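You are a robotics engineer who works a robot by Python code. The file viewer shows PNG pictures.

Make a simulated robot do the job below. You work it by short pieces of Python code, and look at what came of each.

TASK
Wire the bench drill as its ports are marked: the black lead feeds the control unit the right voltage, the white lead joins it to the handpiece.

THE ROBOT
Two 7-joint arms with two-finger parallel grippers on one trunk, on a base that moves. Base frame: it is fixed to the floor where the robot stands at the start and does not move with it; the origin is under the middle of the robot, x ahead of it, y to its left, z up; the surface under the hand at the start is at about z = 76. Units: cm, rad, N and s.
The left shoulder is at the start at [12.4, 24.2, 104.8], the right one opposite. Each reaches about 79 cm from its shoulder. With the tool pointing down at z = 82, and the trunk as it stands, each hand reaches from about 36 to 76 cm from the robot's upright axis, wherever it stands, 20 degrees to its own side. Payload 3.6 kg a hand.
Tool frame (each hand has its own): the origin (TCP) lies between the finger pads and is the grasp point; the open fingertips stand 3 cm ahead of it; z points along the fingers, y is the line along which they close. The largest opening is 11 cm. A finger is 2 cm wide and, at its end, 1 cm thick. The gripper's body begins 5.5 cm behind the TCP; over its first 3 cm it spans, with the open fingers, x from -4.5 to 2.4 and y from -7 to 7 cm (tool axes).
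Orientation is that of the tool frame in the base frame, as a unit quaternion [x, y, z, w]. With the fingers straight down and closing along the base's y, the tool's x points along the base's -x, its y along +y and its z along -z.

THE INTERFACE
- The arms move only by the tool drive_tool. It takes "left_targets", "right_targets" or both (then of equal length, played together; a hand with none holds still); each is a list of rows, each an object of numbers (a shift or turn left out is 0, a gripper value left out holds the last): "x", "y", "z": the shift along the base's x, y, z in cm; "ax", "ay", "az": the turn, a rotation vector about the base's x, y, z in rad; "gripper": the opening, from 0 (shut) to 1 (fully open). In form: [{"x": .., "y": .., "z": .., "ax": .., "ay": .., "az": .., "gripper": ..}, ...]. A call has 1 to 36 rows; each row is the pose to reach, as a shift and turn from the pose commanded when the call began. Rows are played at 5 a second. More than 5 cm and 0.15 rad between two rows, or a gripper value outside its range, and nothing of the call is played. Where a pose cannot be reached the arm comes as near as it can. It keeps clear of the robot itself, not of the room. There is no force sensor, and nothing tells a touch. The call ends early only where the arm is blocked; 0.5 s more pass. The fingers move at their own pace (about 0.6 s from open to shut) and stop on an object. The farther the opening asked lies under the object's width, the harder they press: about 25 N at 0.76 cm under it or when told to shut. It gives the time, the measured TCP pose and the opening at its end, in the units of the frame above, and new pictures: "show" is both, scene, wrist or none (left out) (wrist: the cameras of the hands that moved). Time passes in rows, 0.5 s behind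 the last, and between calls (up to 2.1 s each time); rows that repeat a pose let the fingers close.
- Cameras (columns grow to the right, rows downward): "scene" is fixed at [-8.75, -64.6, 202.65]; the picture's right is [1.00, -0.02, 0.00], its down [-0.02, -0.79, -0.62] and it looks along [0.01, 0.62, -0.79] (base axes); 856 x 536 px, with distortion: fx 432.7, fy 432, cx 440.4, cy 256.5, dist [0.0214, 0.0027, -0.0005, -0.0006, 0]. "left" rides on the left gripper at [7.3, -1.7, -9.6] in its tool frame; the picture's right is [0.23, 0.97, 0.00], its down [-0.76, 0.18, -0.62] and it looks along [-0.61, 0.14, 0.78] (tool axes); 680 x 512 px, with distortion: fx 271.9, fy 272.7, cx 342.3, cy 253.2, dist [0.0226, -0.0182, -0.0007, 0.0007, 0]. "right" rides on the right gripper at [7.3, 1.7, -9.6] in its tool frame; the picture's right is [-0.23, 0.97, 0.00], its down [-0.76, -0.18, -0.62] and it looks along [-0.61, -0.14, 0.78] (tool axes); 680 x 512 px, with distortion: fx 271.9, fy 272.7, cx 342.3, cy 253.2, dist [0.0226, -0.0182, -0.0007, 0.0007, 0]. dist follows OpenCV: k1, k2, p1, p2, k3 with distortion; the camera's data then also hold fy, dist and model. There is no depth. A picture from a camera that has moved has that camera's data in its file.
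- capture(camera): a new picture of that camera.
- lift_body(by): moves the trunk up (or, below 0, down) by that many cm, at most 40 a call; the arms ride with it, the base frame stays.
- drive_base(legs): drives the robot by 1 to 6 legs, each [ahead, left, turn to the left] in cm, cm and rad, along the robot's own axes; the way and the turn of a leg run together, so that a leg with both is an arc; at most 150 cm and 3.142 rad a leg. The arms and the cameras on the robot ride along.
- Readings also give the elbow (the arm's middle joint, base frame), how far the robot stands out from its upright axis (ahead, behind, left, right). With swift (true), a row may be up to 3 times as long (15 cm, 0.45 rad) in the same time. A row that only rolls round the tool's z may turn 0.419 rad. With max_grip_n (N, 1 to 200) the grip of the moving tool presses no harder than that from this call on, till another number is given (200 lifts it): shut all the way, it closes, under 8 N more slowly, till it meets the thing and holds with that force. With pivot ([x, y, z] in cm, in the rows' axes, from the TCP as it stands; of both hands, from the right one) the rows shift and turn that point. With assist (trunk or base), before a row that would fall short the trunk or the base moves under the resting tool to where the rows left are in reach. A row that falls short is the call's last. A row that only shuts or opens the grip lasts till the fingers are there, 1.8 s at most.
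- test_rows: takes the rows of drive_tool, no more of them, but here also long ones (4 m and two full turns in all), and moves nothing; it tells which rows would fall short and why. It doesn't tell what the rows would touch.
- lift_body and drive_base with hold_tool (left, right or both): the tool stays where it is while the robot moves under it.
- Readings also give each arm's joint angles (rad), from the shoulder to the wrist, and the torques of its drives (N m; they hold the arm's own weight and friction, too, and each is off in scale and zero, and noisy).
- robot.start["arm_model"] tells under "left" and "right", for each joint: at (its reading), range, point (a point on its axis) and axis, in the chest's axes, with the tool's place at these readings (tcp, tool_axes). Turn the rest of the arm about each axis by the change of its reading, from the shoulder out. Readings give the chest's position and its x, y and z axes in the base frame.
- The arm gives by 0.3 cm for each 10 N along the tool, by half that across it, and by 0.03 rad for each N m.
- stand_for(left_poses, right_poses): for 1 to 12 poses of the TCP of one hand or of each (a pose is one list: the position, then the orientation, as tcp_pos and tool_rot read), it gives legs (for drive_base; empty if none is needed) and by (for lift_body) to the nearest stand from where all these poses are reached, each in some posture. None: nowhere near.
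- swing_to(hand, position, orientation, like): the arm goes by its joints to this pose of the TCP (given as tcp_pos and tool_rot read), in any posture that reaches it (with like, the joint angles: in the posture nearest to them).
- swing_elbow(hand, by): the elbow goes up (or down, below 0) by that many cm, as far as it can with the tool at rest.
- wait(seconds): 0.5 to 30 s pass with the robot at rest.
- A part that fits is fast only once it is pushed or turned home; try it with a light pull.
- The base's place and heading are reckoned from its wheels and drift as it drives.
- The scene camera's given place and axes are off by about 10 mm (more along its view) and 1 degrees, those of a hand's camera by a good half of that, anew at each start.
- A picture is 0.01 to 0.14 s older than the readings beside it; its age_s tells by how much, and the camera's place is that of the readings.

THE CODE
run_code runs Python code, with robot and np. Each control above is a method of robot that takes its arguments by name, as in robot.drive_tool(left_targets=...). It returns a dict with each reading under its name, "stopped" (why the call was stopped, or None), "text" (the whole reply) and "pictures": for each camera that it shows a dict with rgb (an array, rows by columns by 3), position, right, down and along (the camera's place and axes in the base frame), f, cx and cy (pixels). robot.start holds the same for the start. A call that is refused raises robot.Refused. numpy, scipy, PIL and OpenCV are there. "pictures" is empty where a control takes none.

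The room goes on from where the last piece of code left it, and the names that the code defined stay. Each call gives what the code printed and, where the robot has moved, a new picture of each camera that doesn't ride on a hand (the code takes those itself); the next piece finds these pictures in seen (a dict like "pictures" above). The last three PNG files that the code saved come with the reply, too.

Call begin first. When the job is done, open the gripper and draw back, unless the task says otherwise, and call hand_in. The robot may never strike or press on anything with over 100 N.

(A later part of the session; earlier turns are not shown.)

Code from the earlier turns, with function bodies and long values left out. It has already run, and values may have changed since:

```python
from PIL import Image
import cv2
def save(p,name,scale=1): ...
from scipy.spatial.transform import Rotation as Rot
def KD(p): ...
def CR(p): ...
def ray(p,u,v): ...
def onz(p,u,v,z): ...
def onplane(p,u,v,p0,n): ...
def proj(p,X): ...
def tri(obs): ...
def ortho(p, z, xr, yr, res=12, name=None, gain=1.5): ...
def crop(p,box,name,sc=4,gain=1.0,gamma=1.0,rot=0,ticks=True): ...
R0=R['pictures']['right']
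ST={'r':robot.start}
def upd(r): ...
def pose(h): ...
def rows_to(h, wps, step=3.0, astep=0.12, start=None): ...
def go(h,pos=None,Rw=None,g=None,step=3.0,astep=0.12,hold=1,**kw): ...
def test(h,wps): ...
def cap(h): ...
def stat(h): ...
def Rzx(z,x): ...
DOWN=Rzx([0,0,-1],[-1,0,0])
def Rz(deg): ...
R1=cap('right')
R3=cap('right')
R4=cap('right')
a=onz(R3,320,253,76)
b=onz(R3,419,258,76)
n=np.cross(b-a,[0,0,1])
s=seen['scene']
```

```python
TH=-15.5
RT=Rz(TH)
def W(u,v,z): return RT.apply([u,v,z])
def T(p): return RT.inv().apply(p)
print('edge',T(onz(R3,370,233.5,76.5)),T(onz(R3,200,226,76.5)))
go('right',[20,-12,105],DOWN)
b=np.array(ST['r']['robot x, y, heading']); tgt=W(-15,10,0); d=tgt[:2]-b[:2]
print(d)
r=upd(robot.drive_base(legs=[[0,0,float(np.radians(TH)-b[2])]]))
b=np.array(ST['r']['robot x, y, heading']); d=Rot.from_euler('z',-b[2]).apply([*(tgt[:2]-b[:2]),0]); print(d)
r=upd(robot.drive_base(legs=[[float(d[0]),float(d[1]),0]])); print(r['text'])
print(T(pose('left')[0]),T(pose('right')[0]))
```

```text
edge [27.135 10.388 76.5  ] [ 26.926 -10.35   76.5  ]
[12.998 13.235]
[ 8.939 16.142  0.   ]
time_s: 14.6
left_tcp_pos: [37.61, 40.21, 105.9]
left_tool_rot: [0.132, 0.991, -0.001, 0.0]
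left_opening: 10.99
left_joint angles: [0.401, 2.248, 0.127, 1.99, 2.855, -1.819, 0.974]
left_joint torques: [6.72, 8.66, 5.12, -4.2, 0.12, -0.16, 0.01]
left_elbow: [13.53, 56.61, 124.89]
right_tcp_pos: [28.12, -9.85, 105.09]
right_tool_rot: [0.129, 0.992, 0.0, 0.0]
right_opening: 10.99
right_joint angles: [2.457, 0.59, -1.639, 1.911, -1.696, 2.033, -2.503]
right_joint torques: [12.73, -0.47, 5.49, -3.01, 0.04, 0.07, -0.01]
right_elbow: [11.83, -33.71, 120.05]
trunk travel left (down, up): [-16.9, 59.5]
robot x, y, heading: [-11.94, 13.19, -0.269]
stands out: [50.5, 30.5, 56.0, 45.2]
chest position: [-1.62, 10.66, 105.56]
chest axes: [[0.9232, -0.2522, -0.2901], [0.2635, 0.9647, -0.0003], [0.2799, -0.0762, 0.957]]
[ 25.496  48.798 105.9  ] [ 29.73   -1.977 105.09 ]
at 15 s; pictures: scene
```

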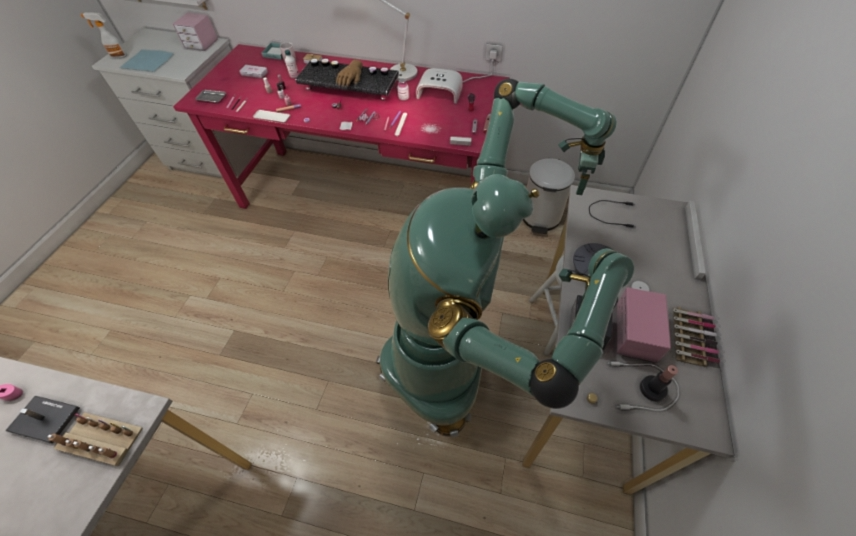

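```python
def RD(yaw=0,pitch=0,roll=0):
    # tool down in the table frame; pitch>0: fingers lean toward +u; roll>0: fingers lean toward +v
    return RT*Rz(yaw)*Rot.from_euler('x',roll,degrees=True)*Rot.from_euler('y',-pitch,degrees=True)*DOWN
def goT(h,p=None,Rw=None,**kw): return go(h,None if p is None else W(*p),Rw,**kw)
def statT(h):
    r=ST['r']; p,Rw=pose(h); M=(RT.inv()*Rw).as_matrix()
    print(h,'pT',T(p),'x',M[:,0],'y',M[:,1],'z',M[:,2],'open',r[h+'_opening'],'\n  q',r[h+'_joint angles'],'tq',r[h+'_joint torques'],'elbT',T(r[h+'_elbow']))
CR_=[]
views=[((30,5,99),(0,0,0)),((30,14,97),(0,15,0)),((36,10,97),(0,20,0)),((42,10,99),(0,0,0)),((42,-3,101),(25,0,0)),((36,-8,99),(40,10,0)),((34,-4,99),(0,10,20)),((34,20,99),(0,10,-20)),((36,20,98),(-30,10,0)),((48,10,101),(0,-20,0)),((40,8,102),(0,0,0))]
for p,a in views:
    r=goT('right',p,RD(*a),hold=2)
    err=np.linalg.norm(T(pose('right')[0])-p); print(p,a,round(err,2),ST['r']['right_joint angles'])
    CR_.append(cap('right'))
def sheet(ps,name,cols=4,sc=0.5):
    ims=[cv2.resize(np.clip(p['rgb'][::-1,::-1]*1.6,0,255).astype(np.uint8),None,fx=sc,fy=sc,interpolation=cv2.INTER_AREA) for p in ps]
    while len(ims)%cols: ims.append(ims[0]*0)
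    Image.fromarray(np.vstack([np.hstack(ims[i:i+cols]) for i in range(0,len(ims),cols)])).save(name)
sheet(CR_,'a.png',4,0.6)
```

```text
(30, 5, 99) (0, 0, 0) 0.17 [2.304, 0.393, -1.635, 1.885, -1.751, 1.883, -2.269]
(30, 14, 97) (0, 15, 0) 0.15 [2.309, 0.11, -1.653, 1.848, -1.96, 1.759, -1.958]
(36, 10, 97) (0, 20, 0) 0.1 [2.318, 0.225, -1.735, 1.815, -2.014, 1.696, -2.084]
(42, 10, 99) (0, 0, 0) 0.29 [2.278, 0.101, -1.778, 1.243, -1.733, 1.888, -2.642]
(42, -3, 101) (25, 0, 0) 3.34 [2.349, 0.382, -1.819, 1.457, -1.73, 1.876, -3.012]
(36, -8, 99) (40, 10, 0) 8.45 [2.494, 0.419, -2.016, 1.574, -1.527, 1.66, -3.004]
(34, -4, 99) (0, 10, 20) 0.32 [2.466, 0.857, -1.892, 2.087, -1.559, 1.323, -2.321]
(34, 20, 99) (0, 10, -20) 0.15 [2.546, -0.393, -2.018, 1.122, -1.578, 1.955, -2.532]
(36, 20, 98) (-30, 10, 0) 0.18 [2.447, -0.211, -1.902, 1.255, -1.574, 1.707, -1.813]
(48, 10, 101) (0, -20, 0) 4.4 [2.241, -0.213, -1.943, 0.576, -1.658, 2.236, -3.016]
(40, 8, 102) (0, 0, 0) 0.26 [2.334, 0.183, -1.742, 1.356, -1.735, 1.946, -2.628]
at 31 s; pictures: scene, a.png
```

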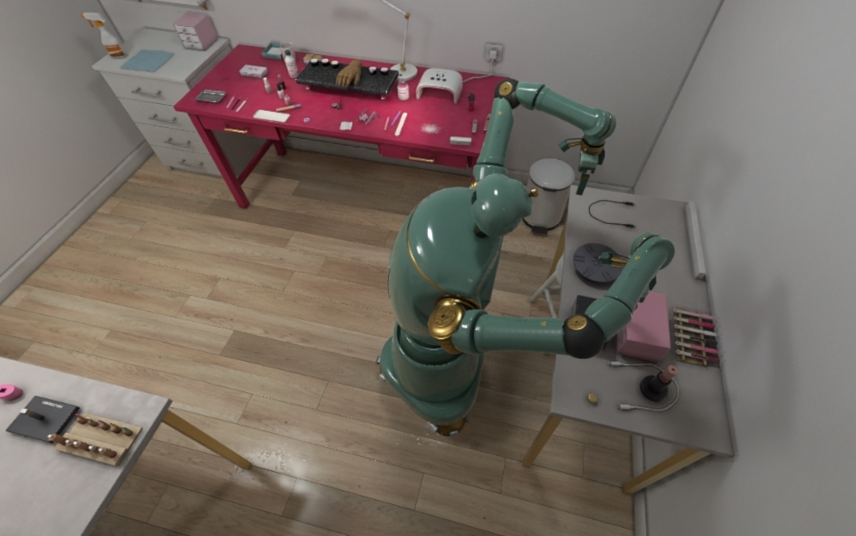

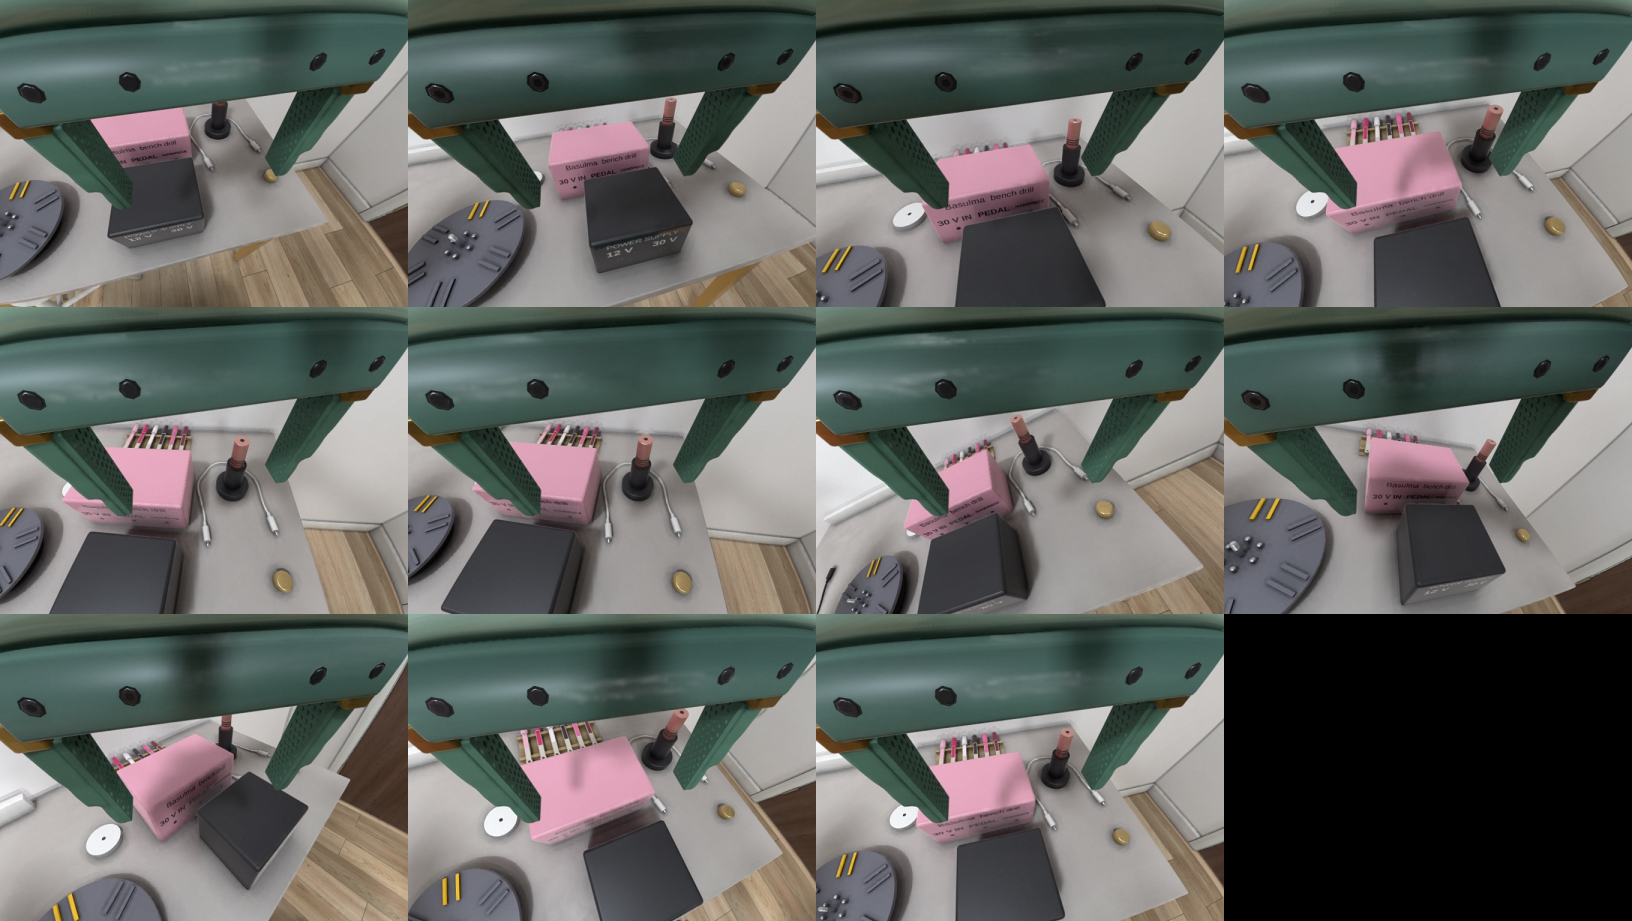

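```python
from scipy.optimize import least_squares
def feats(p,mask):
    g=cv2.cvtColor(p['rgb'],cv2.COLOR_RGB2GRAY); g=cv2.resize(g,None,fx=2,fy=2,interpolation=cv2.INTER_CUBIC)
    g=np.clip(g.astype(float)*110/np.median(g[:500]),0,255).astype(np.uint8)
    sift=cv2.SIFT_create(contrastThreshold=0.015,enable_precise_upscale=True)
    k,d=sift.detectAndCompute(g,cv2.resize(mask,None,fx=2,fy=2,interpolation=cv2.INTER_NEAREST))
    d=np.sqrt(d/d.sum(1,keepdims=True))
    return (np.array([q.pt for q in k])+.5)/2-.5,d
def handmask(ps):
    gs=np.mean([(p['rgb'][...,1].astype(float)>1.15*p['rgb'][...,0]+2) for p in ps],0)>0.6
    m=cv2.dilate(gs.astype(np.uint8),np.ones((15,15),np.uint8)); m[365:]=1
    m=cv2.morphologyEx(m,cv2.MORPH_CLOSE,np.ones((31,31),np.uint8))
    return ((1-m)*255).astype(np.uint8)
def norm(p,uv):
    K,D=KD(p); n=cv2.undistortPoints(np.array(uv,float).reshape(-1,1,2),K,D)[:,0]; return np.c_[n,np.ones(len(n))]
def matches(ps,mask):
    F=[feats(p,mask) for p in ps]; out=[]
    bf=cv2.BFMatcher()
    for i in range(len(ps)):
        for j in range(i+1,len(ps)):
            if np.linalg.norm(ps[i]['position']-ps[j]['position'])<2: continue
            for a,b in bf.knnMatch(F[i][1],F[j][1],k=2):
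                if a.distance<0.72*b.distance:
                    out.append((i,j,*norm(ps[i],F[i][0][a.queryIdx])[0],*norm(ps[j],F[j][0][a.trainIdx])[0]))
    return np.array(out)
def epi(x,ps,M,per=None):
    dR=Rot.from_rotvec(x[:3]).as_matrix()
    Rs=np.array([CR(p).T@dR for p in ps]); Cs=np.array([p['position']+CR(p).T@x[3:6] for p in ps])
    if per is not None:
        per=per.reshape(-1,6); Rs=Rot.from_rotvec(per[:,:3]).as_matrix()@Rs; Cs=Cs+per[:,3:]
    i=M[:,0].astype(int);j=M[:,1].astype(int)
    a=np.einsum('nij,nj->ni',Rs[i],M[:,2:5]);b=np.einsum('nij,nj->ni',Rs[j],M[:,5:8]);t=Cs[j]-Cs[i]
    na=np.cross(t,b);nb=np.cross(a,t); e=(a*na).sum(1)
    la=np.einsum('nji,nj->ni',Rs[i],na)[:,:2];lb=np.einsum('nji,nj->ni',Rs[j],nb)[:,:2]
    return 272*e/np.sqrt((la**2).sum(1)+(lb**2).sum(1))
def calib(ps,M):
    x=np.zeros(6); M=M[np.abs(epi(x,ps,M))<8]
    x=least_squares(lambda x:epi(x,ps,M),x,loss='cauchy',f_scale=0.7).x
    M=M[np.abs(epi(x,ps,M))<2.5]; print('n',len(M),'simple',x,'med',np.median(np.abs(epi(x,ps,M))))
    n=len(ps); w=np.tile([1/0.0015]*3+[1/0.06]*3,n)
    def f(z):
        e=epi(z[:6],ps,M,z[6:])/0.5; e=np.sign(e)*np.sqrt(np.log1p(e*e))
        return np.r_[e,z[6:]*w,z[:3]/0.01,z[3:6]/0.5]
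    r=least_squares(f,np.r_[x,np.zeros(6*n)]); C=np.linalg.inv(r.jac.T@r.jac)
    print('full',np.round(r.x[:6],4),'sd',np.round(np.sqrt(np.diag(C))[:6],4),'med',np.median(np.abs(epi(r.x[:6],ps,M,r.x[6:]))))
    print(np.round(r.x[6:].reshape(-1,6),4))
    return r.x[:6]
mR=handmask(CR_); MR=matches(CR_,mR); print(len(MR)); xR=calib(CR_,MR)
```

```text
2540
n 1694 simple [ 0.002  0.005 -0.003  0.122 -0.032  1.516] med 0.5815532307147963
full [ 0.002  0.006 -0.004  0.139 -0.007  1.259] sd [0.002 0.002 0.002 0.098 0.093 0.181] med 0.21763877134421494
[[ 0.001  0.     0.001 -0.023  0.08  -0.005]
 [-0.     0.001 -0.001 -0.08   0.006 -0.093]
 [ 0.001  0.    -0.001  0.084 -0.035  0.047]
 [ 0.001 -0.    -0.    -0.015  0.062 -0.035]
 [ 0.001 -0.001 -0.001 -0.017 -0.001  0.079]
 [-0.001 -0.001  0.     0.052  0.03  -0.07 ]
 [-0.     0.    -0.    -0.015 -0.008  0.037]
 [-0.     0.001  0.001  0.02  -0.029  0.014]
 [-0.001 -0.    -0.    -0.026 -0.032 -0.04 ]
 [-0.     0.     0.001  0.043  0.002  0.026]
 [ 0.    -0.     0.001 -0.023 -0.076  0.041]]
at 31 s; pictures: none, as the robot has not moved
```

```python
XC={'right':xR,'left':np.zeros(6)}
def fix(p,h):
    q=dict(p); x=XC[h]; Rm=CR(p).T; Rn=Rm@Rot.from_rotvec(x[:3]).as_matrix()
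    q['position']=p['position']+Rm@x[3:6]; q['right'],q['down'],q['along']=Rn.T
    return q
def toT(p):
    q=dict(p)
    for k in ('position','right','down','along'): q[k]=T(p[k])
    return q
def capT(h):
    raw=cap(h); q=toT(fix(raw,h)); q['raw']=raw; q['tcp']=T(pose(h)[0]); q['R']=RT.inv()*pose(h)[1]; q['open']=ST['r'][h+'_opening']; q['h']=h; return q
def toTool(q):
    o=dict(q); Ri=q['R'].inv(); o['position']=Ri.apply(q['position']-q['tcp'])
    for k in ('right','down','along'): o[k]=Ri.apply(q[k])
    return o
def mark(p,pts,col=(255,0,0)):
    q=dict(p); q['marks']=list(p.get('marks',[]))+[(uv,col) for uv in proj(p,pts)]; return q
def cropm(p,box,sc=4,gain=1.6,gamma=1.0):
    box=[int(b) for b in box]
    M=np.array([[sc,0,(-box[0]+.5)*sc-.5],[0,sc,(-box[1]+.5)*sc-.5]],float)
    a=np.clip(255*(np.clip(p['rgb']*float(gain)/255,0,1))**gamma,0,255).astype(np.uint8)
    a=cv2.warpAffine(a,M,(int((box[2]-box[0])*sc),int((box[3]-box[1])*sc)),flags=cv2.INTER_CUBIC)
    st=5 if sc>=9 else 10 if sc>=4.5 else 20 if sc>=2.2 else 50
    for u in range(-(-box[0]//st)*st,box[2],st):
        c=int((u-box[0]+.5)*sc); cv2.line(a,(c,0),(c,8),(255,255,0),1); cv2.putText(a,str(u),(c-12,20),0,0.38,(255,255,0),1)
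    for v in range(-(-box[1]//st)*st,box[3],st):
        c=int((v-box[1]+.5)*sc); cv2.line(a,(0,c),(8,c),(255,255,0),1); cv2.putText(a,str(v),(10,c+4),0,0.38,(255,255,0),1)
    for uv,col in p.get('marks',[]):
        if abs(uv[0])<5000: cv2.drawMarker(a,(int((uv[0]-box[0]+.5)*sc),int((uv[1]-box[1]+.5)*sc)),col,cv2.MARKER_CROSS,9,1)
    return a
def sv(a,name): Image.fromarray(a).save(name)
goT('right',(36,-6,100),RD(0,0,0))
FG=[]
for g in (1,0.5,0.12,0.0):
    goT('right',g=g,hold=4); FG.append(capT('right'))
ims=[]
for q in FG:
    t=toTool(q); w=q['open']/2; print(w,t['position'])
    t=mark(t,[[x,y,3] for x in (-1,1) for y in (-w,w)]+[[1,w+1,3],[1,-w-1,3]])
    ims.append(cropm(t,(190,140,520,300),3,1.8))
sv(np.vstack(ims[:2]),'a.png');sv(np.vstack(ims[2:]),'b.png')
```

```text
5.495 [ 6.327  1.754 -8.585]
2.78 [ 6.329  1.767 -8.582]
0.665 [ 6.357  1.678 -8.6  ]
0.0 [ 6.377  1.693 -8.583]
at 38 s; pictures: scene, a.png, b.png
```

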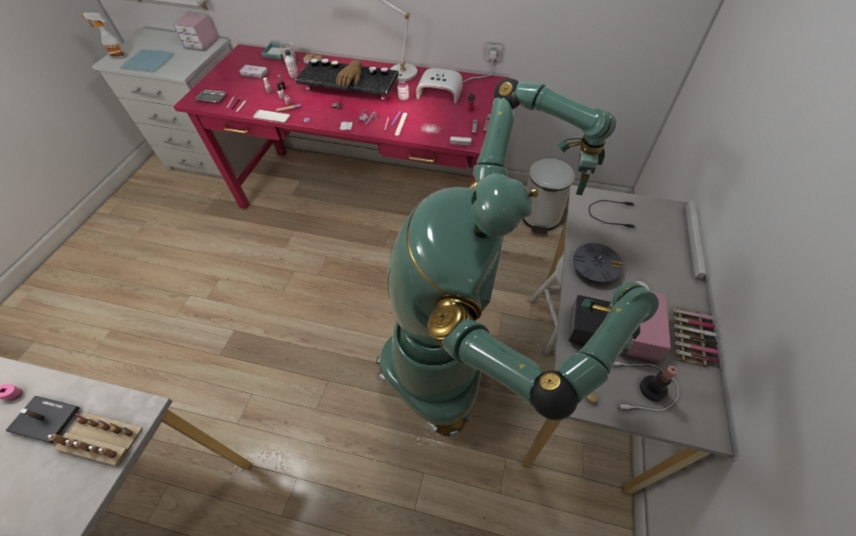

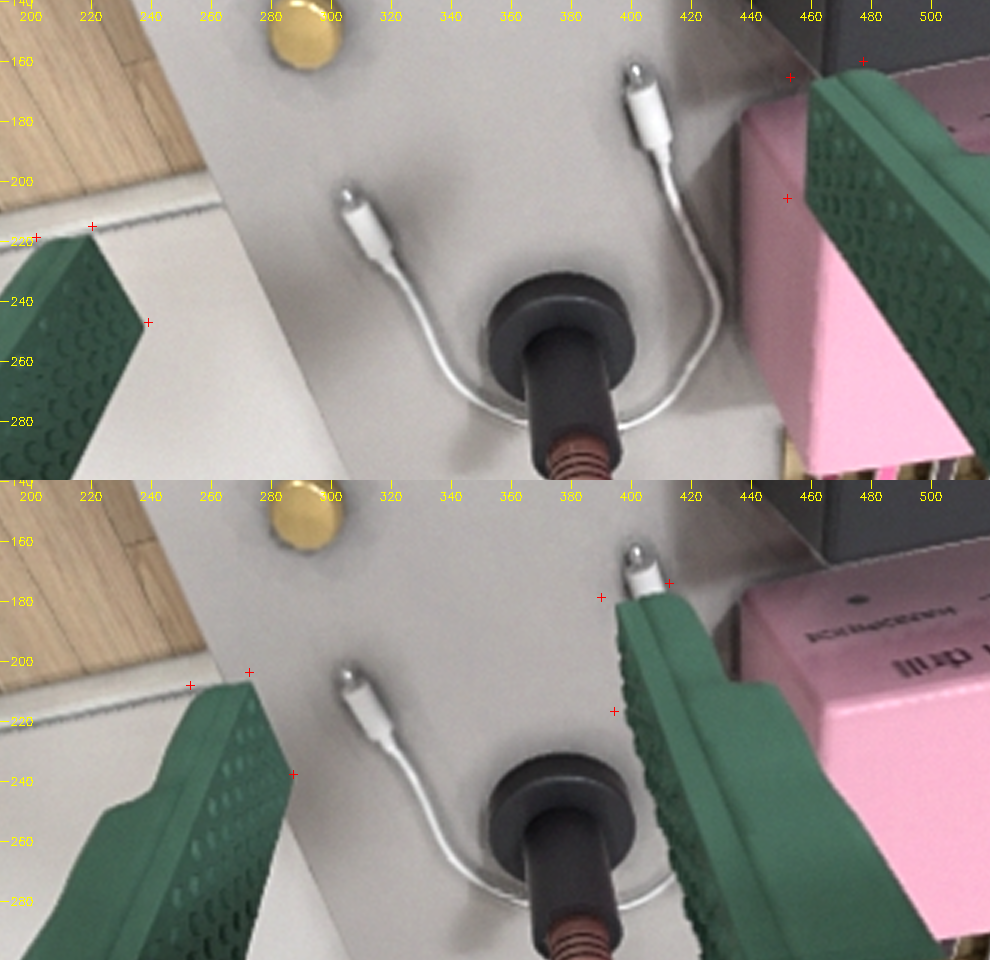

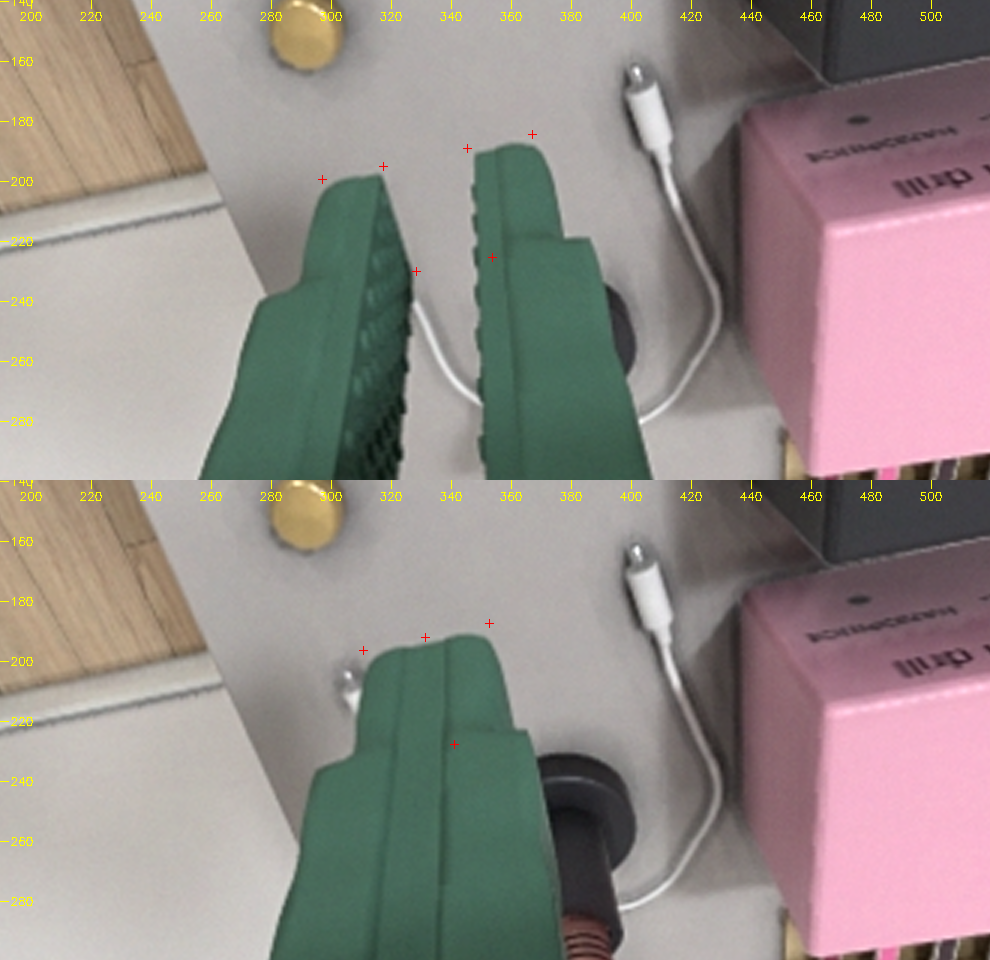

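```python
XC['right']=xR.copy(); XC['right'][5]=1.42
goT('right',(30,-14,102),RD(0,0,0),g=1)
CL_=[]
views=[((30,40,100),(0,0,0)),((30,28,98),(0,10,0)),((36,22,97),(0,20,0)),((42,24,99),(0,0,0)),((40,34,97),(-25,0,0)),((38,30,97),(-30,10,-20)),((34,20,99),(0,10,20)),((36,24,99),(20,10,0)),((46,28,99),(0,-15,0)),((30,34,96),(-30,15,0)),((40,34,100),(0,0,0))]
for p,a in views:
    r=goT('left',p,RD(*a),hold=2)
    err=np.linalg.norm(T(pose('left')[0])-p); print(p,a,round(err,2),ST['r']['left_joint angles'])
    CL_.append(cap('left'))
sheet(CL_,'a.png',4,0.6)
mL=handmask(CL_); ML=matches(CL_,mL); print(len(ML)); xL=calib(CL_,ML); XC['left']=xL
```

```text
(30, 40, 100) (0, 0, 0) 0.24 [-0.023, 2.316, 0.468, 2.063, 2.676, -1.546, 1.141]
(30, 28, 98) (0, 10, 0) 0.06 [-0.316, 2.443, 0.895, 2.208, 2.395, -1.377, 1.609]
(36, 22, 97) (0, 20, 0) 0.17 [-0.654, 2.564, 1.19, 2.065, 2.108, -1.501, 1.864]
(42, 24, 99) (0, 0, 0) 2.43 [-0.948, 2.56, 1.536, 1.756, 2.382, -1.965, 1.813]
(40, 34, 97) (-25, 0, 0) 0.18 [-0.885, 2.342, 1.375, 1.698, 2.506, -1.988, 1.089]
(38, 30, 97) (-30, 10, -20) 0.26 [-0.962, 2.232, 1.436, 1.785, 2.536, -1.634, 0.852]
(34, 20, 99) (0, 10, 20) 3.7 [-0.901, 2.56, 1.522, 1.918, 2.44, -2.051, 1.827]
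(36, 24, 99) (20, 10, 0) 0.18 [-0.829, 2.538, 1.401, 1.915, 2.386, -1.883, 2.222]
(46, 28, 99) (0, -15, 0) 6.29 [-0.951, 2.559, 1.511, 1.627, 2.557, -2.084, 1.967]
(30, 34, 96) (-30, 15, 0) 0.28 [-0.785, 1.986, 1.388, 2.304, 2.264, -1.716, 1.138]
(40, 34, 100) (0, 0, 0) 0.25 [-0.681, 2.388, 1.187, 1.658, 2.615, -1.918, 1.443]
1697
n 1084 simple [ 0.004 -0.005 -0.003 -0.058  0.331  0.503] med 0.40154000695532505
full [ 0.001 -0.005 -0.003 -0.095  0.221  0.517] sd [0.002 0.002 0.002 0.086 0.124 0.122] med 0.21457919745507847
[[-0.001  0.     0.002 -0.021  0.026  0.016]
 [ 0.001  0.001  0.    -0.014  0.05  -0.061]
 [-0.001 -0.    -0.001  0.038  0.053  0.025]
 [-0.     0.    -0.     0.043 -0.028 -0.001]
 [-0.     0.    -0.001 -0.036 -0.04  -0.008]
 [ 0.001  0.     0.001  0.016  0.037  0.022]
 [ 0.     0.     0.001 -0.008 -0.017  0.045]
 [ 0.     0.     0.     0.003 -0.038  0.021]
 [ 0.    -0.     0.    -0.006 -0.02  -0.057]
 [-0.    -0.001 -0.001  0.011 -0.038 -0.025]
 [ 0.    -0.001 -0.002 -0.025  0.016  0.022]]
at 56 s; pictures: scene, a.png
```

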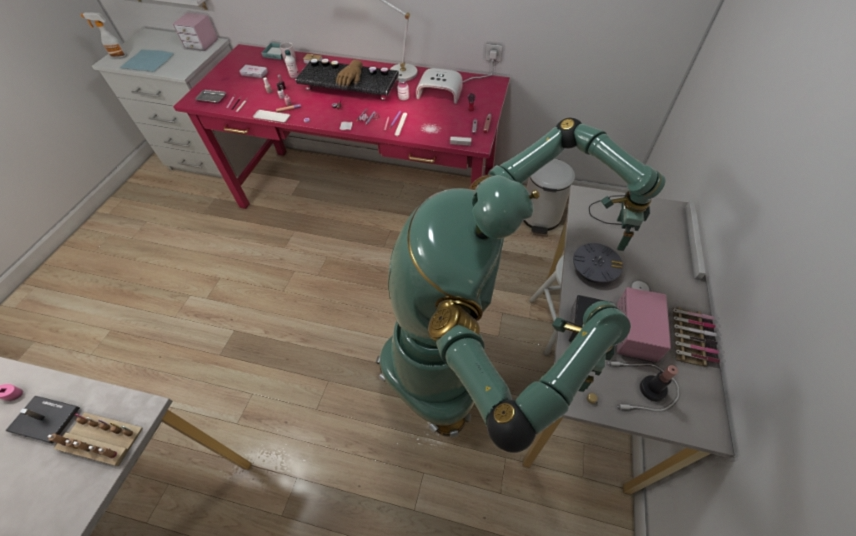

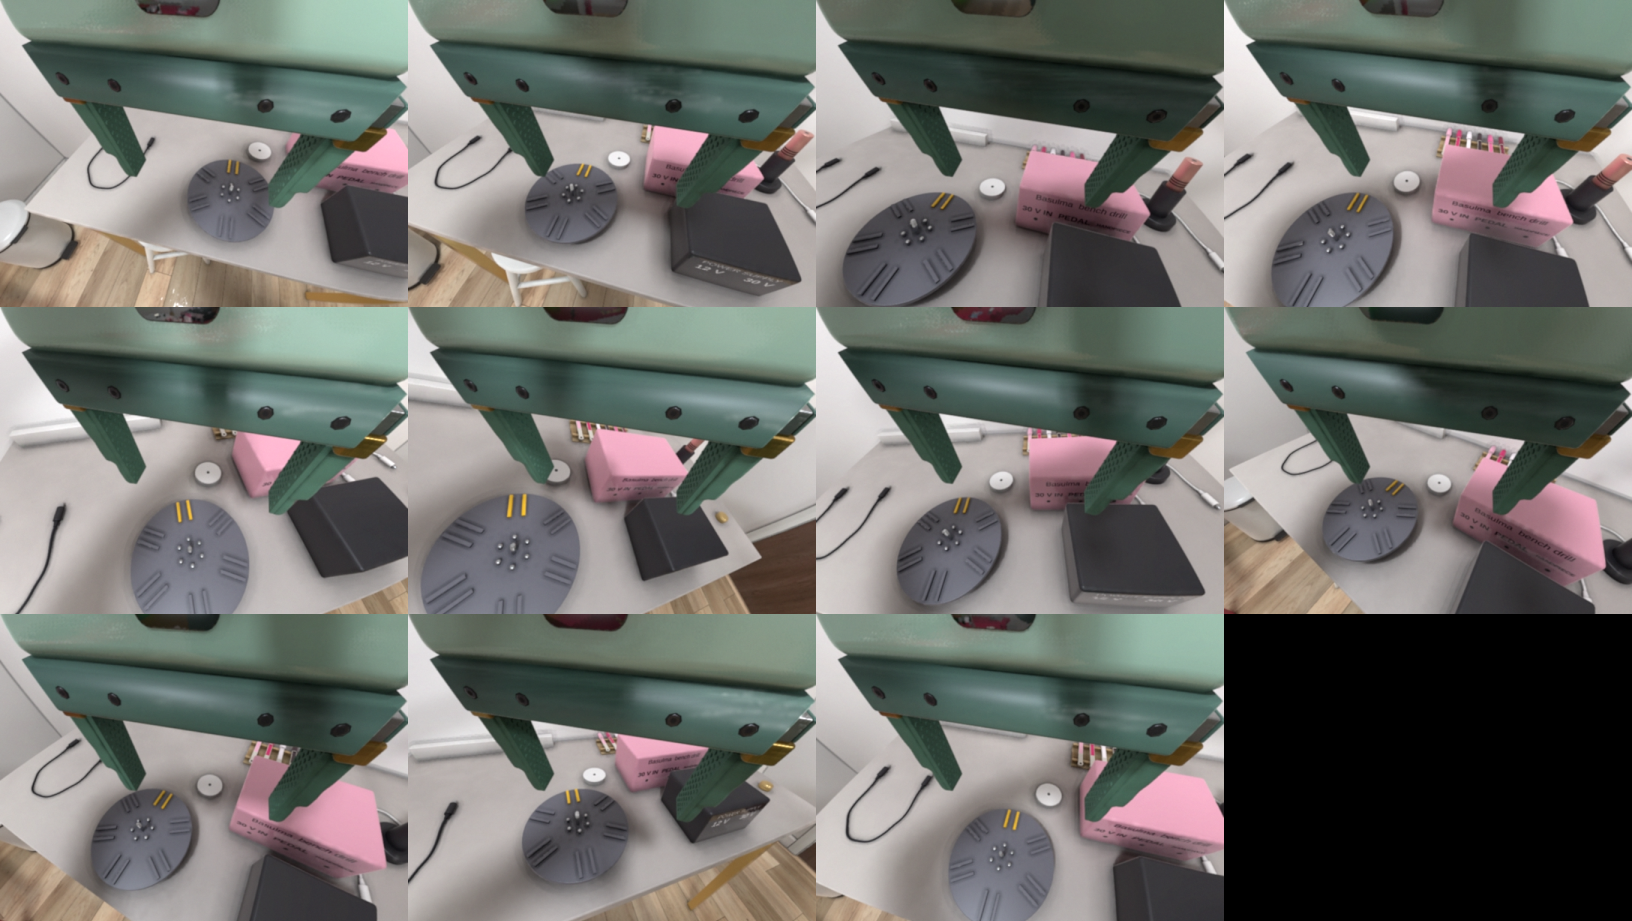

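```python
FL=[]
for g in (1,0.12):
    goT('left',g=g,hold=4); FL.append(capT('left'))
goT('left',g=1,hold=3)
ims=[]
for q in FL:
    t=toTool(q); w=q['open']/2+0.08; print(w,t['position'])
    t=mark(t,[[x,y,3] for x in (-1,1) for y in (-w,w)]+[[1,w+1,3],[1,-w-1,3]])
    ims.append(cropm(t,(180,140,510,300),3,1.8))
sv(np.vstack(ims),'a.png')
VR=[toT(fix(p,'right')) for p in CR_]; VL=[toT(fix(p,'left')) for p in CL_]
def blob(p,X,r=5,dark=True):
    u,v=proj(p,X)[0]
    if not(r+3<u<680-r-3 and r+3<v<365): return None
    g=cv2.GaussianBlur(p['rgb'].astype(np.float32).mean(2),(0,0),0.8); u0,v0=int(round(u)),int(round(v))
    a=g[v0-r:v0+r+1,u0-r:u0+r+1]; a=(np.median(a)-a) if dark else (a-np.median(a))
    i,j=np.unravel_index(a.argmax(),a.shape); n,lab=cv2.connectedComponents((a>0.4*a.max()).astype(np.uint8)); w=(a-0.4*a.max())*(lab==lab[i,j])
    yy,xx=np.mgrid[v0-r:v0+r+1,u0-r:u0+r+1]; return (xx*w).sum()/w.sum(),(yy*w).sum()/w.sum()
def triB(views,X,r=5):
    obs=[(p,*b) for p in views for b in [blob(p,X,r)] if b is not None]
    Y,e=tri(obs); return Y,e
print('IN R',triB([VR[i] for i in (1,2,3,4,5,7,8,10)],[44.7,19.1,80.0]))
print('IN L',triB([VL[i] for i in (1,2,3,5,6,7,8,10)],[44.7,19.1,80.0]))
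print('HP R',triB([VR[i] for i in (4,5,6)]+FG[1:],[44.7,7.1,80.0]))
print('hand R',triB([VR[i] for i in (1,2,3,4,5,6,9,10)],[54.5,-5.2,91.5],7))
ims=[ortho(VR[i],85,(26,60),(0,26),20,gain=2.2) for i in (0,1,7)]
sv(np.hstack(ims),'b.png')
```

```text
5.575 [ 6.662 -1.857 -9.248]
0.765 [ 6.643 -1.843 -9.259]
IN R (array([45.231, 19.438, 79.351]), [0.15, 0.09, 0.08, 0.11, 0.02, 0.03, 0.02, 0.06])
IN L (array([44.838, 19.319, 80.148]), [0.05, 0.08, 0.12, 0.28, 0.06, 0.09, 0.25, 0.61])
HP R (array([45.14 ,  7.353, 79.684]), [0.06, 0.09, 0.11, 0.1, 0.06, 0.06])
hand R (array([54.678, -4.89 , 91.441]), [0.66, 0.72, 0.35, 0.3, 0.27, 0.85, 0.56, 0.47])
at 61 s; pictures: scene, a.png, b.png
```

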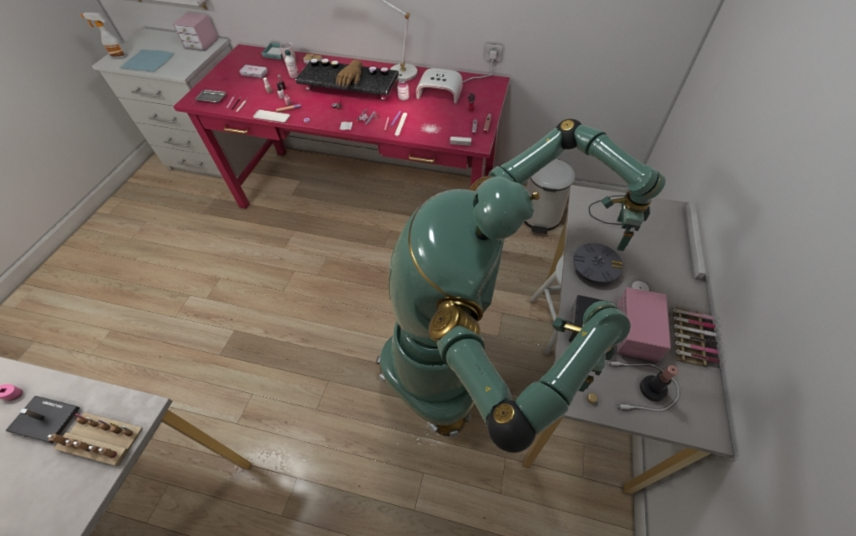

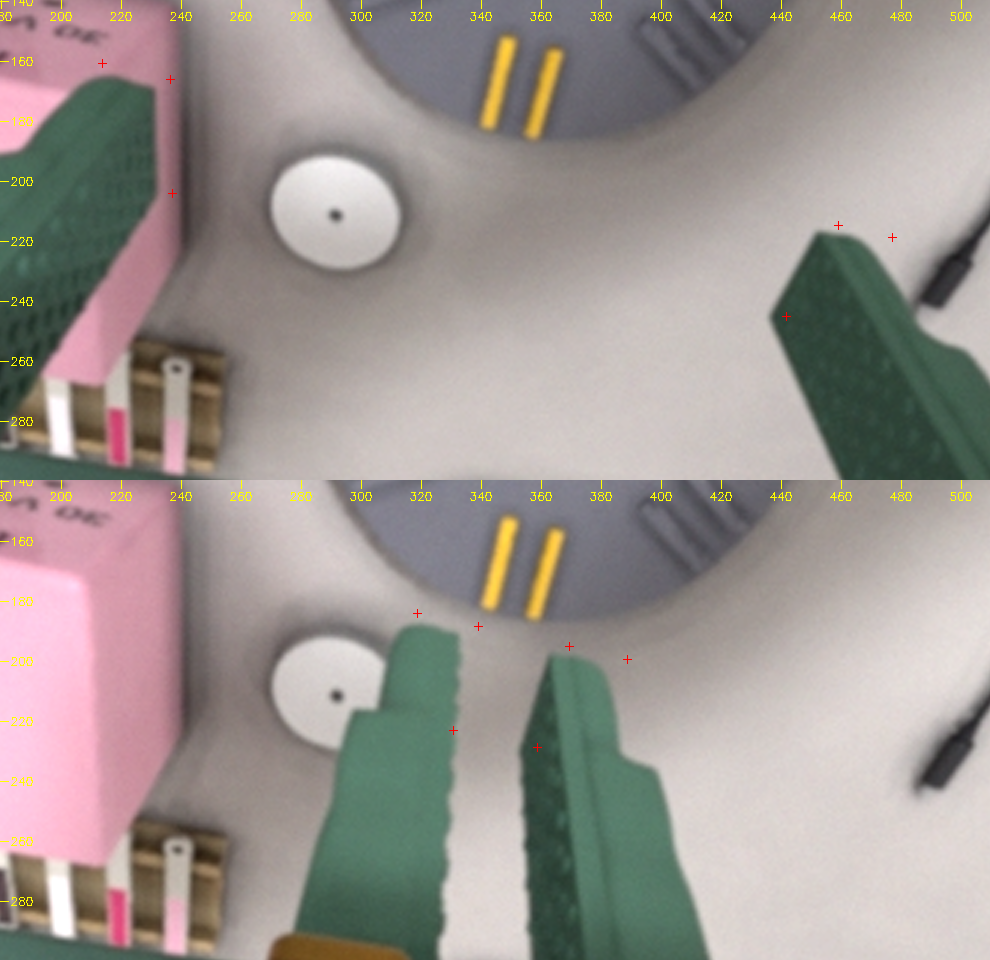

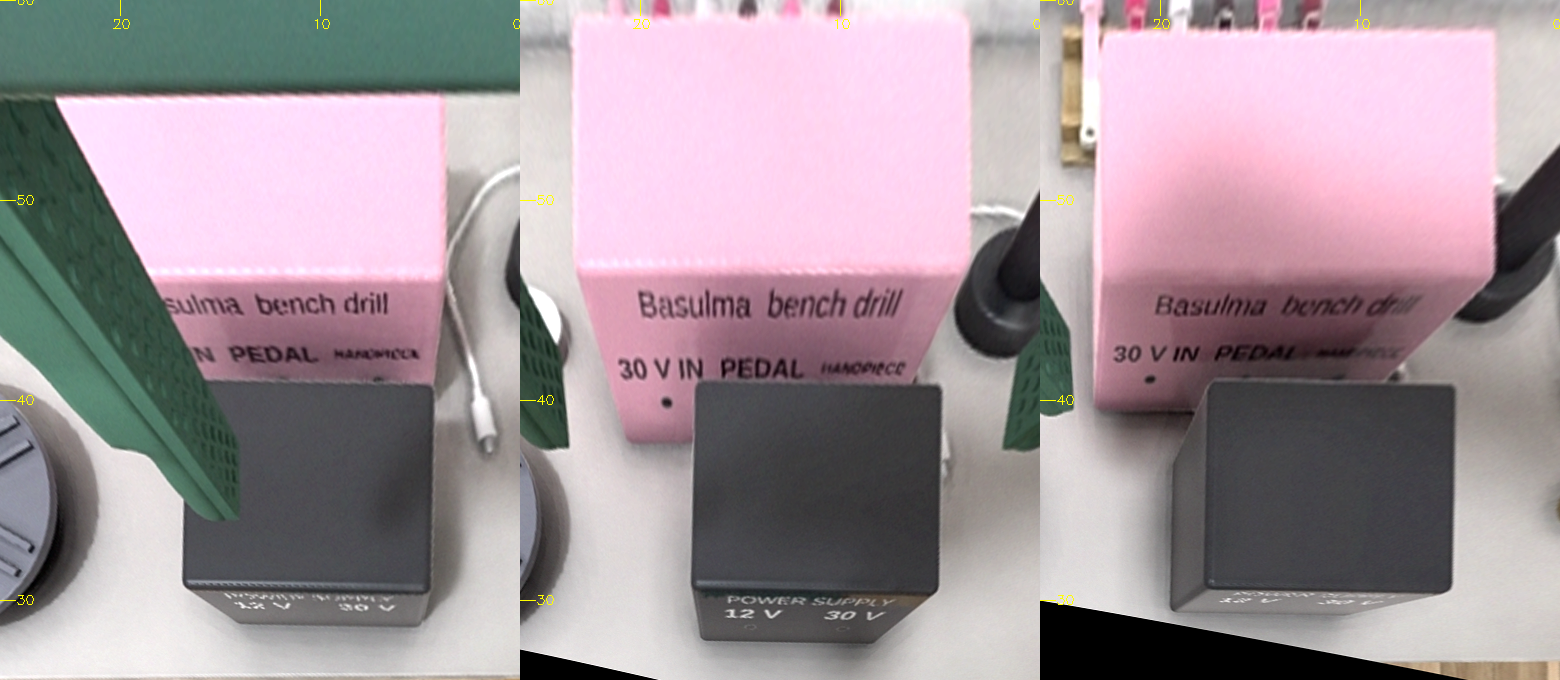

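```python
ALL=CR_+CL_; hand=np.array([0]*len(CR_)+[1]*len(CL_))
F=[feats(p,mR if h==0 else mL) for p,h in zip(ALL,hand)]
bf=cv2.BFMatcher(); out=[]
for i in range(len(ALL)):
    for j in range(i+1,len(ALL)):
        if np.linalg.norm(ALL[i]['position']-ALL[j]['position'])<2: continue
        for a,b in bf.knnMatch(F[i][1],F[j][1],k=2):
            if a.distance<0.75*b.distance: out.append((i,j,*norm(ALL[i],F[i][0][a.queryIdx])[0],*norm(ALL[j],F[j][0][a.trainIdx])[0]))
MA=np.array(out)
R0s=np.array([CR(p).T for p in ALL]); C0s=np.array([p['position'] for p in ALL])
def cams(z):
    x=z[:12].reshape(2,6)[hand]; per=z[15:].reshape(-1,6)
    Rs=Rot.from_rotvec(per[:,:3]).as_matrix()@R0s@Rot.from_rotvec(x[:,:3]).as_matrix()
    return Rs,C0s+np.einsum('nij,nj->ni',R0s,x[:,3:])+per[:,3:]
def epi2(z,M):
    Rs,Cs=cams(z); i=M[:,0].astype(int);j=M[:,1].astype(int)
    a=np.einsum('nij,nj->ni',Rs[i],M[:,2:5]);b=np.einsum('nij,nj->ni',Rs[j],M[:,5:8]);t=Cs[j]-Cs[i]
    na=np.cross(t,b);nb=np.cross(a,t); e=(a*na).sum(1)
    la=np.einsum('nji,nj->ni',Rs[i],na)[:,:2];lb=np.einsum('nji,nj->ni',Rs[j],nb)[:,:2]
    return 272*e/np.sqrt((la**2).sum(1)+(lb**2).sum(1))
def rawTool(qs):
    o=dict(qs[0]['raw'])
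    for k in ('position','right','down','along'):
        o[k]=np.mean([q['R'].inv().apply(T(q['raw'][k])-(q['tcp'] if k=='position' else 0)) for q in qs],0)
    return o
NT={'right':rawTool(FG),'left':rawTool(FL)}
for h in NT: print({k:NT[h][k] for k in ('position','right','down','along')})
FO={'right':[(1,-5.495,220,218),(1,5.495,460,167.8),(-1,-5.495,238,247.3),(-1,5.495,458.3,207),(1,-2.78,273,207.3),(1,2.78,394.7,181),(-1,-2.78,287,237.5),(1,-.665,316.3,197.7),(1,.665,347.7,191),(-1,-.665,327,230)],
'left':[(1,-5.495,231,169),(1,5.495,452.3,216.7),(-1,-5.495,232,205),(-1,5.495,436,245),(1,-.685,332.3,191),(1,.685,363,197.5),(-1,.685,353,229)]}
def fing(z):
    res=[]
    for k,h in enumerate(('right','left')):
        x=z[6*k:6*k+6]; p=NT[h]; q=dict(p); Rm=CR(p).T; q['position']=p['position']+Rm@x[3:]; q['right'],q['down'],q['along']=(Rm@Rot.from_rotvec(x[:3]).as_matrix()).T
        o=np.array(FO[h]); P=np.c_[o[:,0]*(1+z[12]),o[:,1]+np.sign(o[:,1])*z[13],np.full(len(o),3+z[14])]
        res.append((proj(q,P)-o[:,2:]).ravel())
    return np.concatenate(res)
z=np.r_[XC['right'],XC['left'],-0.08,0.08,0,np.zeros(6*len(ALL))]
w=np.tile([1/0.0012]*3+[1/0.05]*3,len(ALL))
for thr in (4,1.5):
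    M=MA[np.abs(epi2(z,MA))<thr]
    def f(z):
        e=epi2(z,M)/0.5; e=0.6*np.sign(e)*np.sqrt(np.log1p(e*e))
        return np.r_[e,z[15:]*w,fing(z)/0.7,z[14]/0.08]
    r=least_squares(f,z,max_nfev=30); z=r.x
    print(len(M),(hand[M[:,0].astype(int)]!=hand[M[:,1].astype(int)]).sum(),np.round(z[:15],4),np.median(np.abs(epi2(z,M))),np.std(fing(z)))
print(np.round(np.sqrt(np.diag(np.linalg.inv(r.jac.T@r.jac)))[:15],4)); print(z[15:].reshape(-1,6).std(0), z[15:].reshape(-1,6)[hand==0].mean(0))
XC={'right':z[:6].copy(),'left':z[6:12].copy()}
VR=[toT(fix(p,'right')) for p in CR_]; VL=[toT(fix(p,'left')) for p in CL_]
print('IN R',triB([VR[i] for i in (1,2,3,4,5,7,8,10)],[45.2,19.4,79.4],4))
print('IN L',triB([VL[i] for i in (1,2,3,5,6,7,8,10)],[45.2,19.4,79.4],4))
print('hand R',triB([VR[i] for i in (1,2,3,4,5,6,9,10)],[54.7,-4.9,91.2],3))
```

```text
{'position': array([ 7.139,  1.762, -9.576]), 'right': array([-0.227,  0.974, -0.002]), 'down': array([-0.761, -0.179, -0.624]), 'along': array([-0.608, -0.14 ,  0.782])}
{'position': array([ 7.156, -1.871, -9.521]), 'right': array([ 0.228,  0.974, -0.001]), 'down': array([-0.762,  0.178, -0.623]), 'along': array([-0.606,  0.143,  0.782])}
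4595 1111 [ 0.001  0.004 -0.002  0.098 -0.075  1.409  0.    -0.006 -0.001  0.188
  0.192  0.306 -0.064  0.083 -0.062] 0.30282576066160394 0.6180277537819021
3896 889 [ 0.002  0.004 -0.001  0.097 -0.081  1.433  0.    -0.006 -0.     0.194
  0.184  0.312 -0.065  0.081 -0.05 ] 0.23138219004221733 0.6312335835086165
[0.001 0.001 0.001 0.02  0.04  0.055 0.001 0.001 0.001 0.021 0.042 0.055
 0.01  0.014 0.06 ]
[0.001 0.001 0.001 0.047 0.037 0.042] [ 0.    -0.    -0.     0.029  0.007  0.008]
IN R (array([45.286, 19.405, 79.228]), [0.14, 0.08, 0.06, 0.09, 0.03, 0.03, 0.05, 0.06])
IN L (array([45.22 , 19.473, 79.443]), [0.15, 0.07, 0.09, 0.08, 0.07, 0.1, 0.02, 0.04])
hand R (array([54.828, -4.879, 90.926]), [0.56, 0.14, 0.06, 0.03, 0.13, 0.23, 0.11, 0.12])
at 61 s; pictures: none, as the robot has not moved
```

```python
def boxpts(c,half,z0,z1,yaw=0):
    return [np.array([c[0],c[1],0])+Rz(yaw).apply([a*half[0],b*half[1],0])+[0,0,z] for z in (z0,z1) for a,b in ((-1,-1),(-1,1),(1,1),(1,-1))]
def edges(pts,n=8):
    E=[(0,1),(1,2),(2,3),(3,0),(4,5),(5,6),(6,7),(7,4),(0,4),(1,5),(2,6),(3,7)]
    return np.array([pts[a]+(pts[b]-pts[a])*t for a,b in E for t in np.linspace(0,1,n)])
def around(p,X,half=60,sc=4,gain=1.8,gamma=1.0,hy=None):
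    u,v=proj(p,X)[0]; hy=hy or half; return cropm(p,(int(u)-half,int(v)-hy,int(u)+half,int(v)+hy),sc,gain,gamma)
B=edges(boxpts((35.9,10.95),(5.3,6.5),75.9,84.2,-1.0),5)
ims=[around(mark(p,B),(35.9,11,80),110,3,2.0,0.8) for p in (VR[1],VR[7],VR[6],VL[1])]
sv(np.vstack([np.hstack(ims[:2]),np.hstack(ims[2:])]),'a.png')
```

```text
at 61 s; pictures: a.png
```

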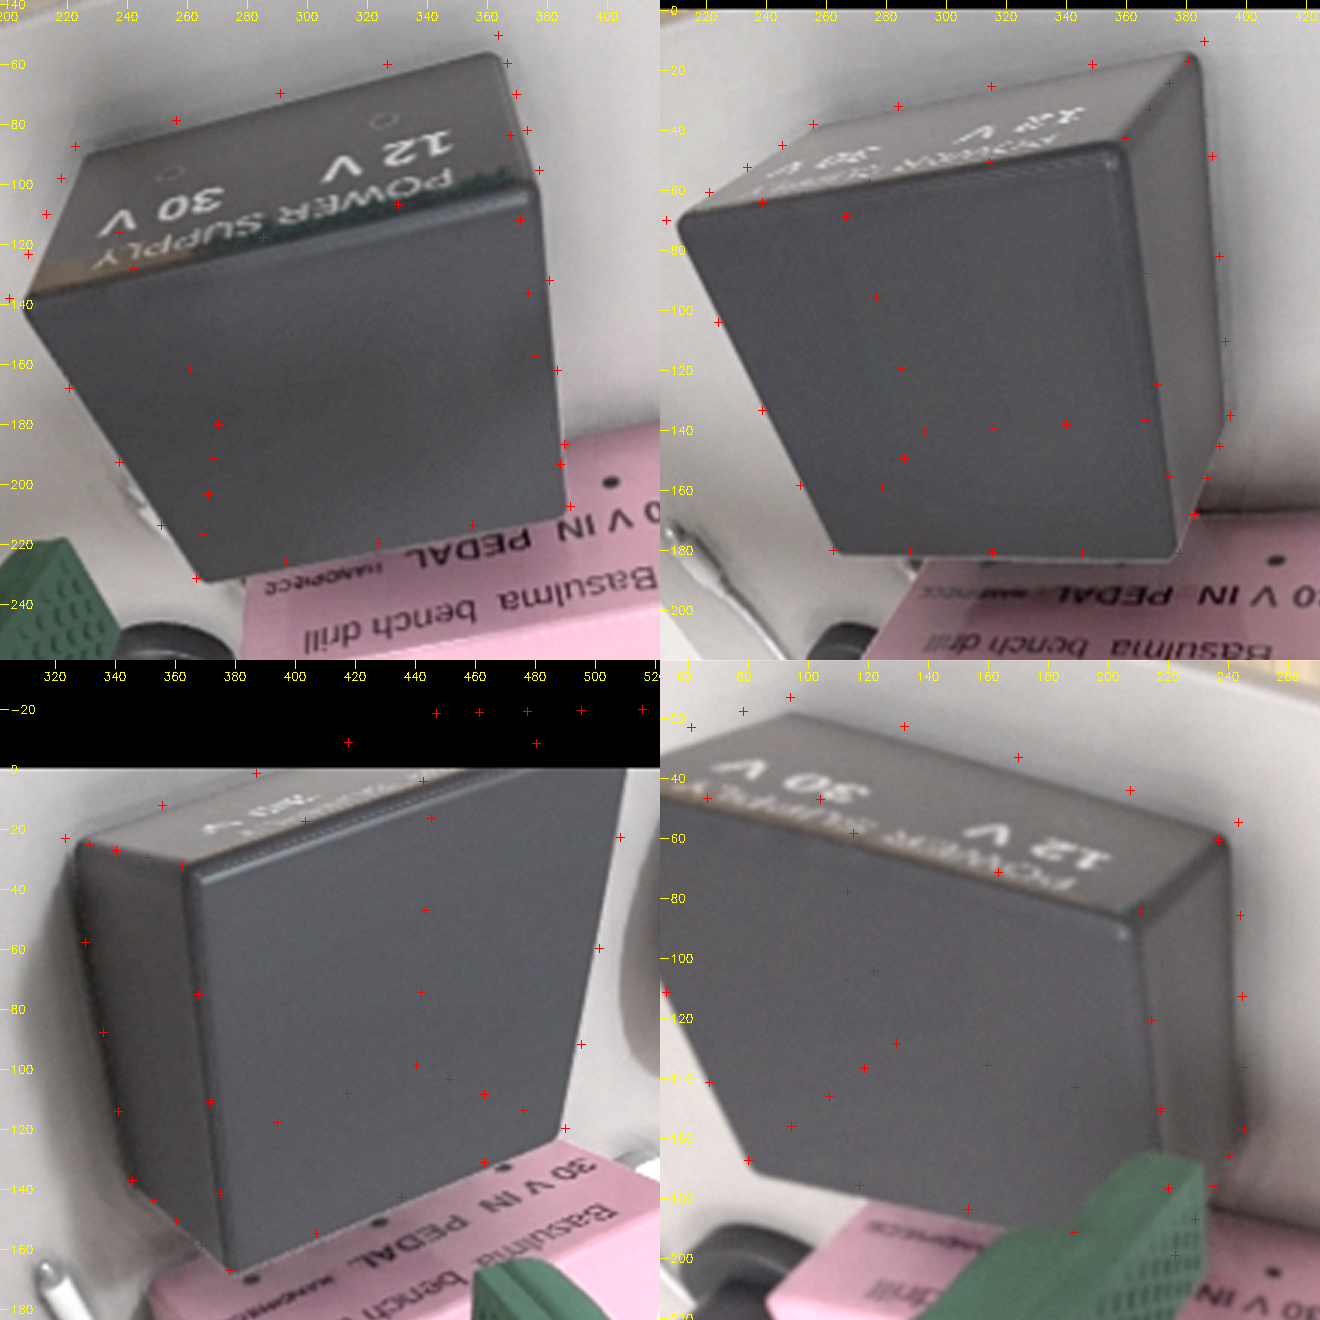

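```python
sv(np.hstack([ortho(VL[10],76.3,(24,68),(44,80),18,gain=1.5),ortho(VL[9],76.3,(24,68),(44,80),18,gain=1.5)]),'a.png')
sv(np.hstack([ortho(VL[4],76.3,(24,78),(0,46),15,gain=1.5),ortho(VR[4],76.3,(24,78),(-22,24),15,gain=1.8)]),'b.png')
sv(ortho(VR[6],75.9,(20,66),(-24,12),20,gain=1.8),'c.png')
```

```text
at 61 s; pictures: a.png, b.png, c.png
```

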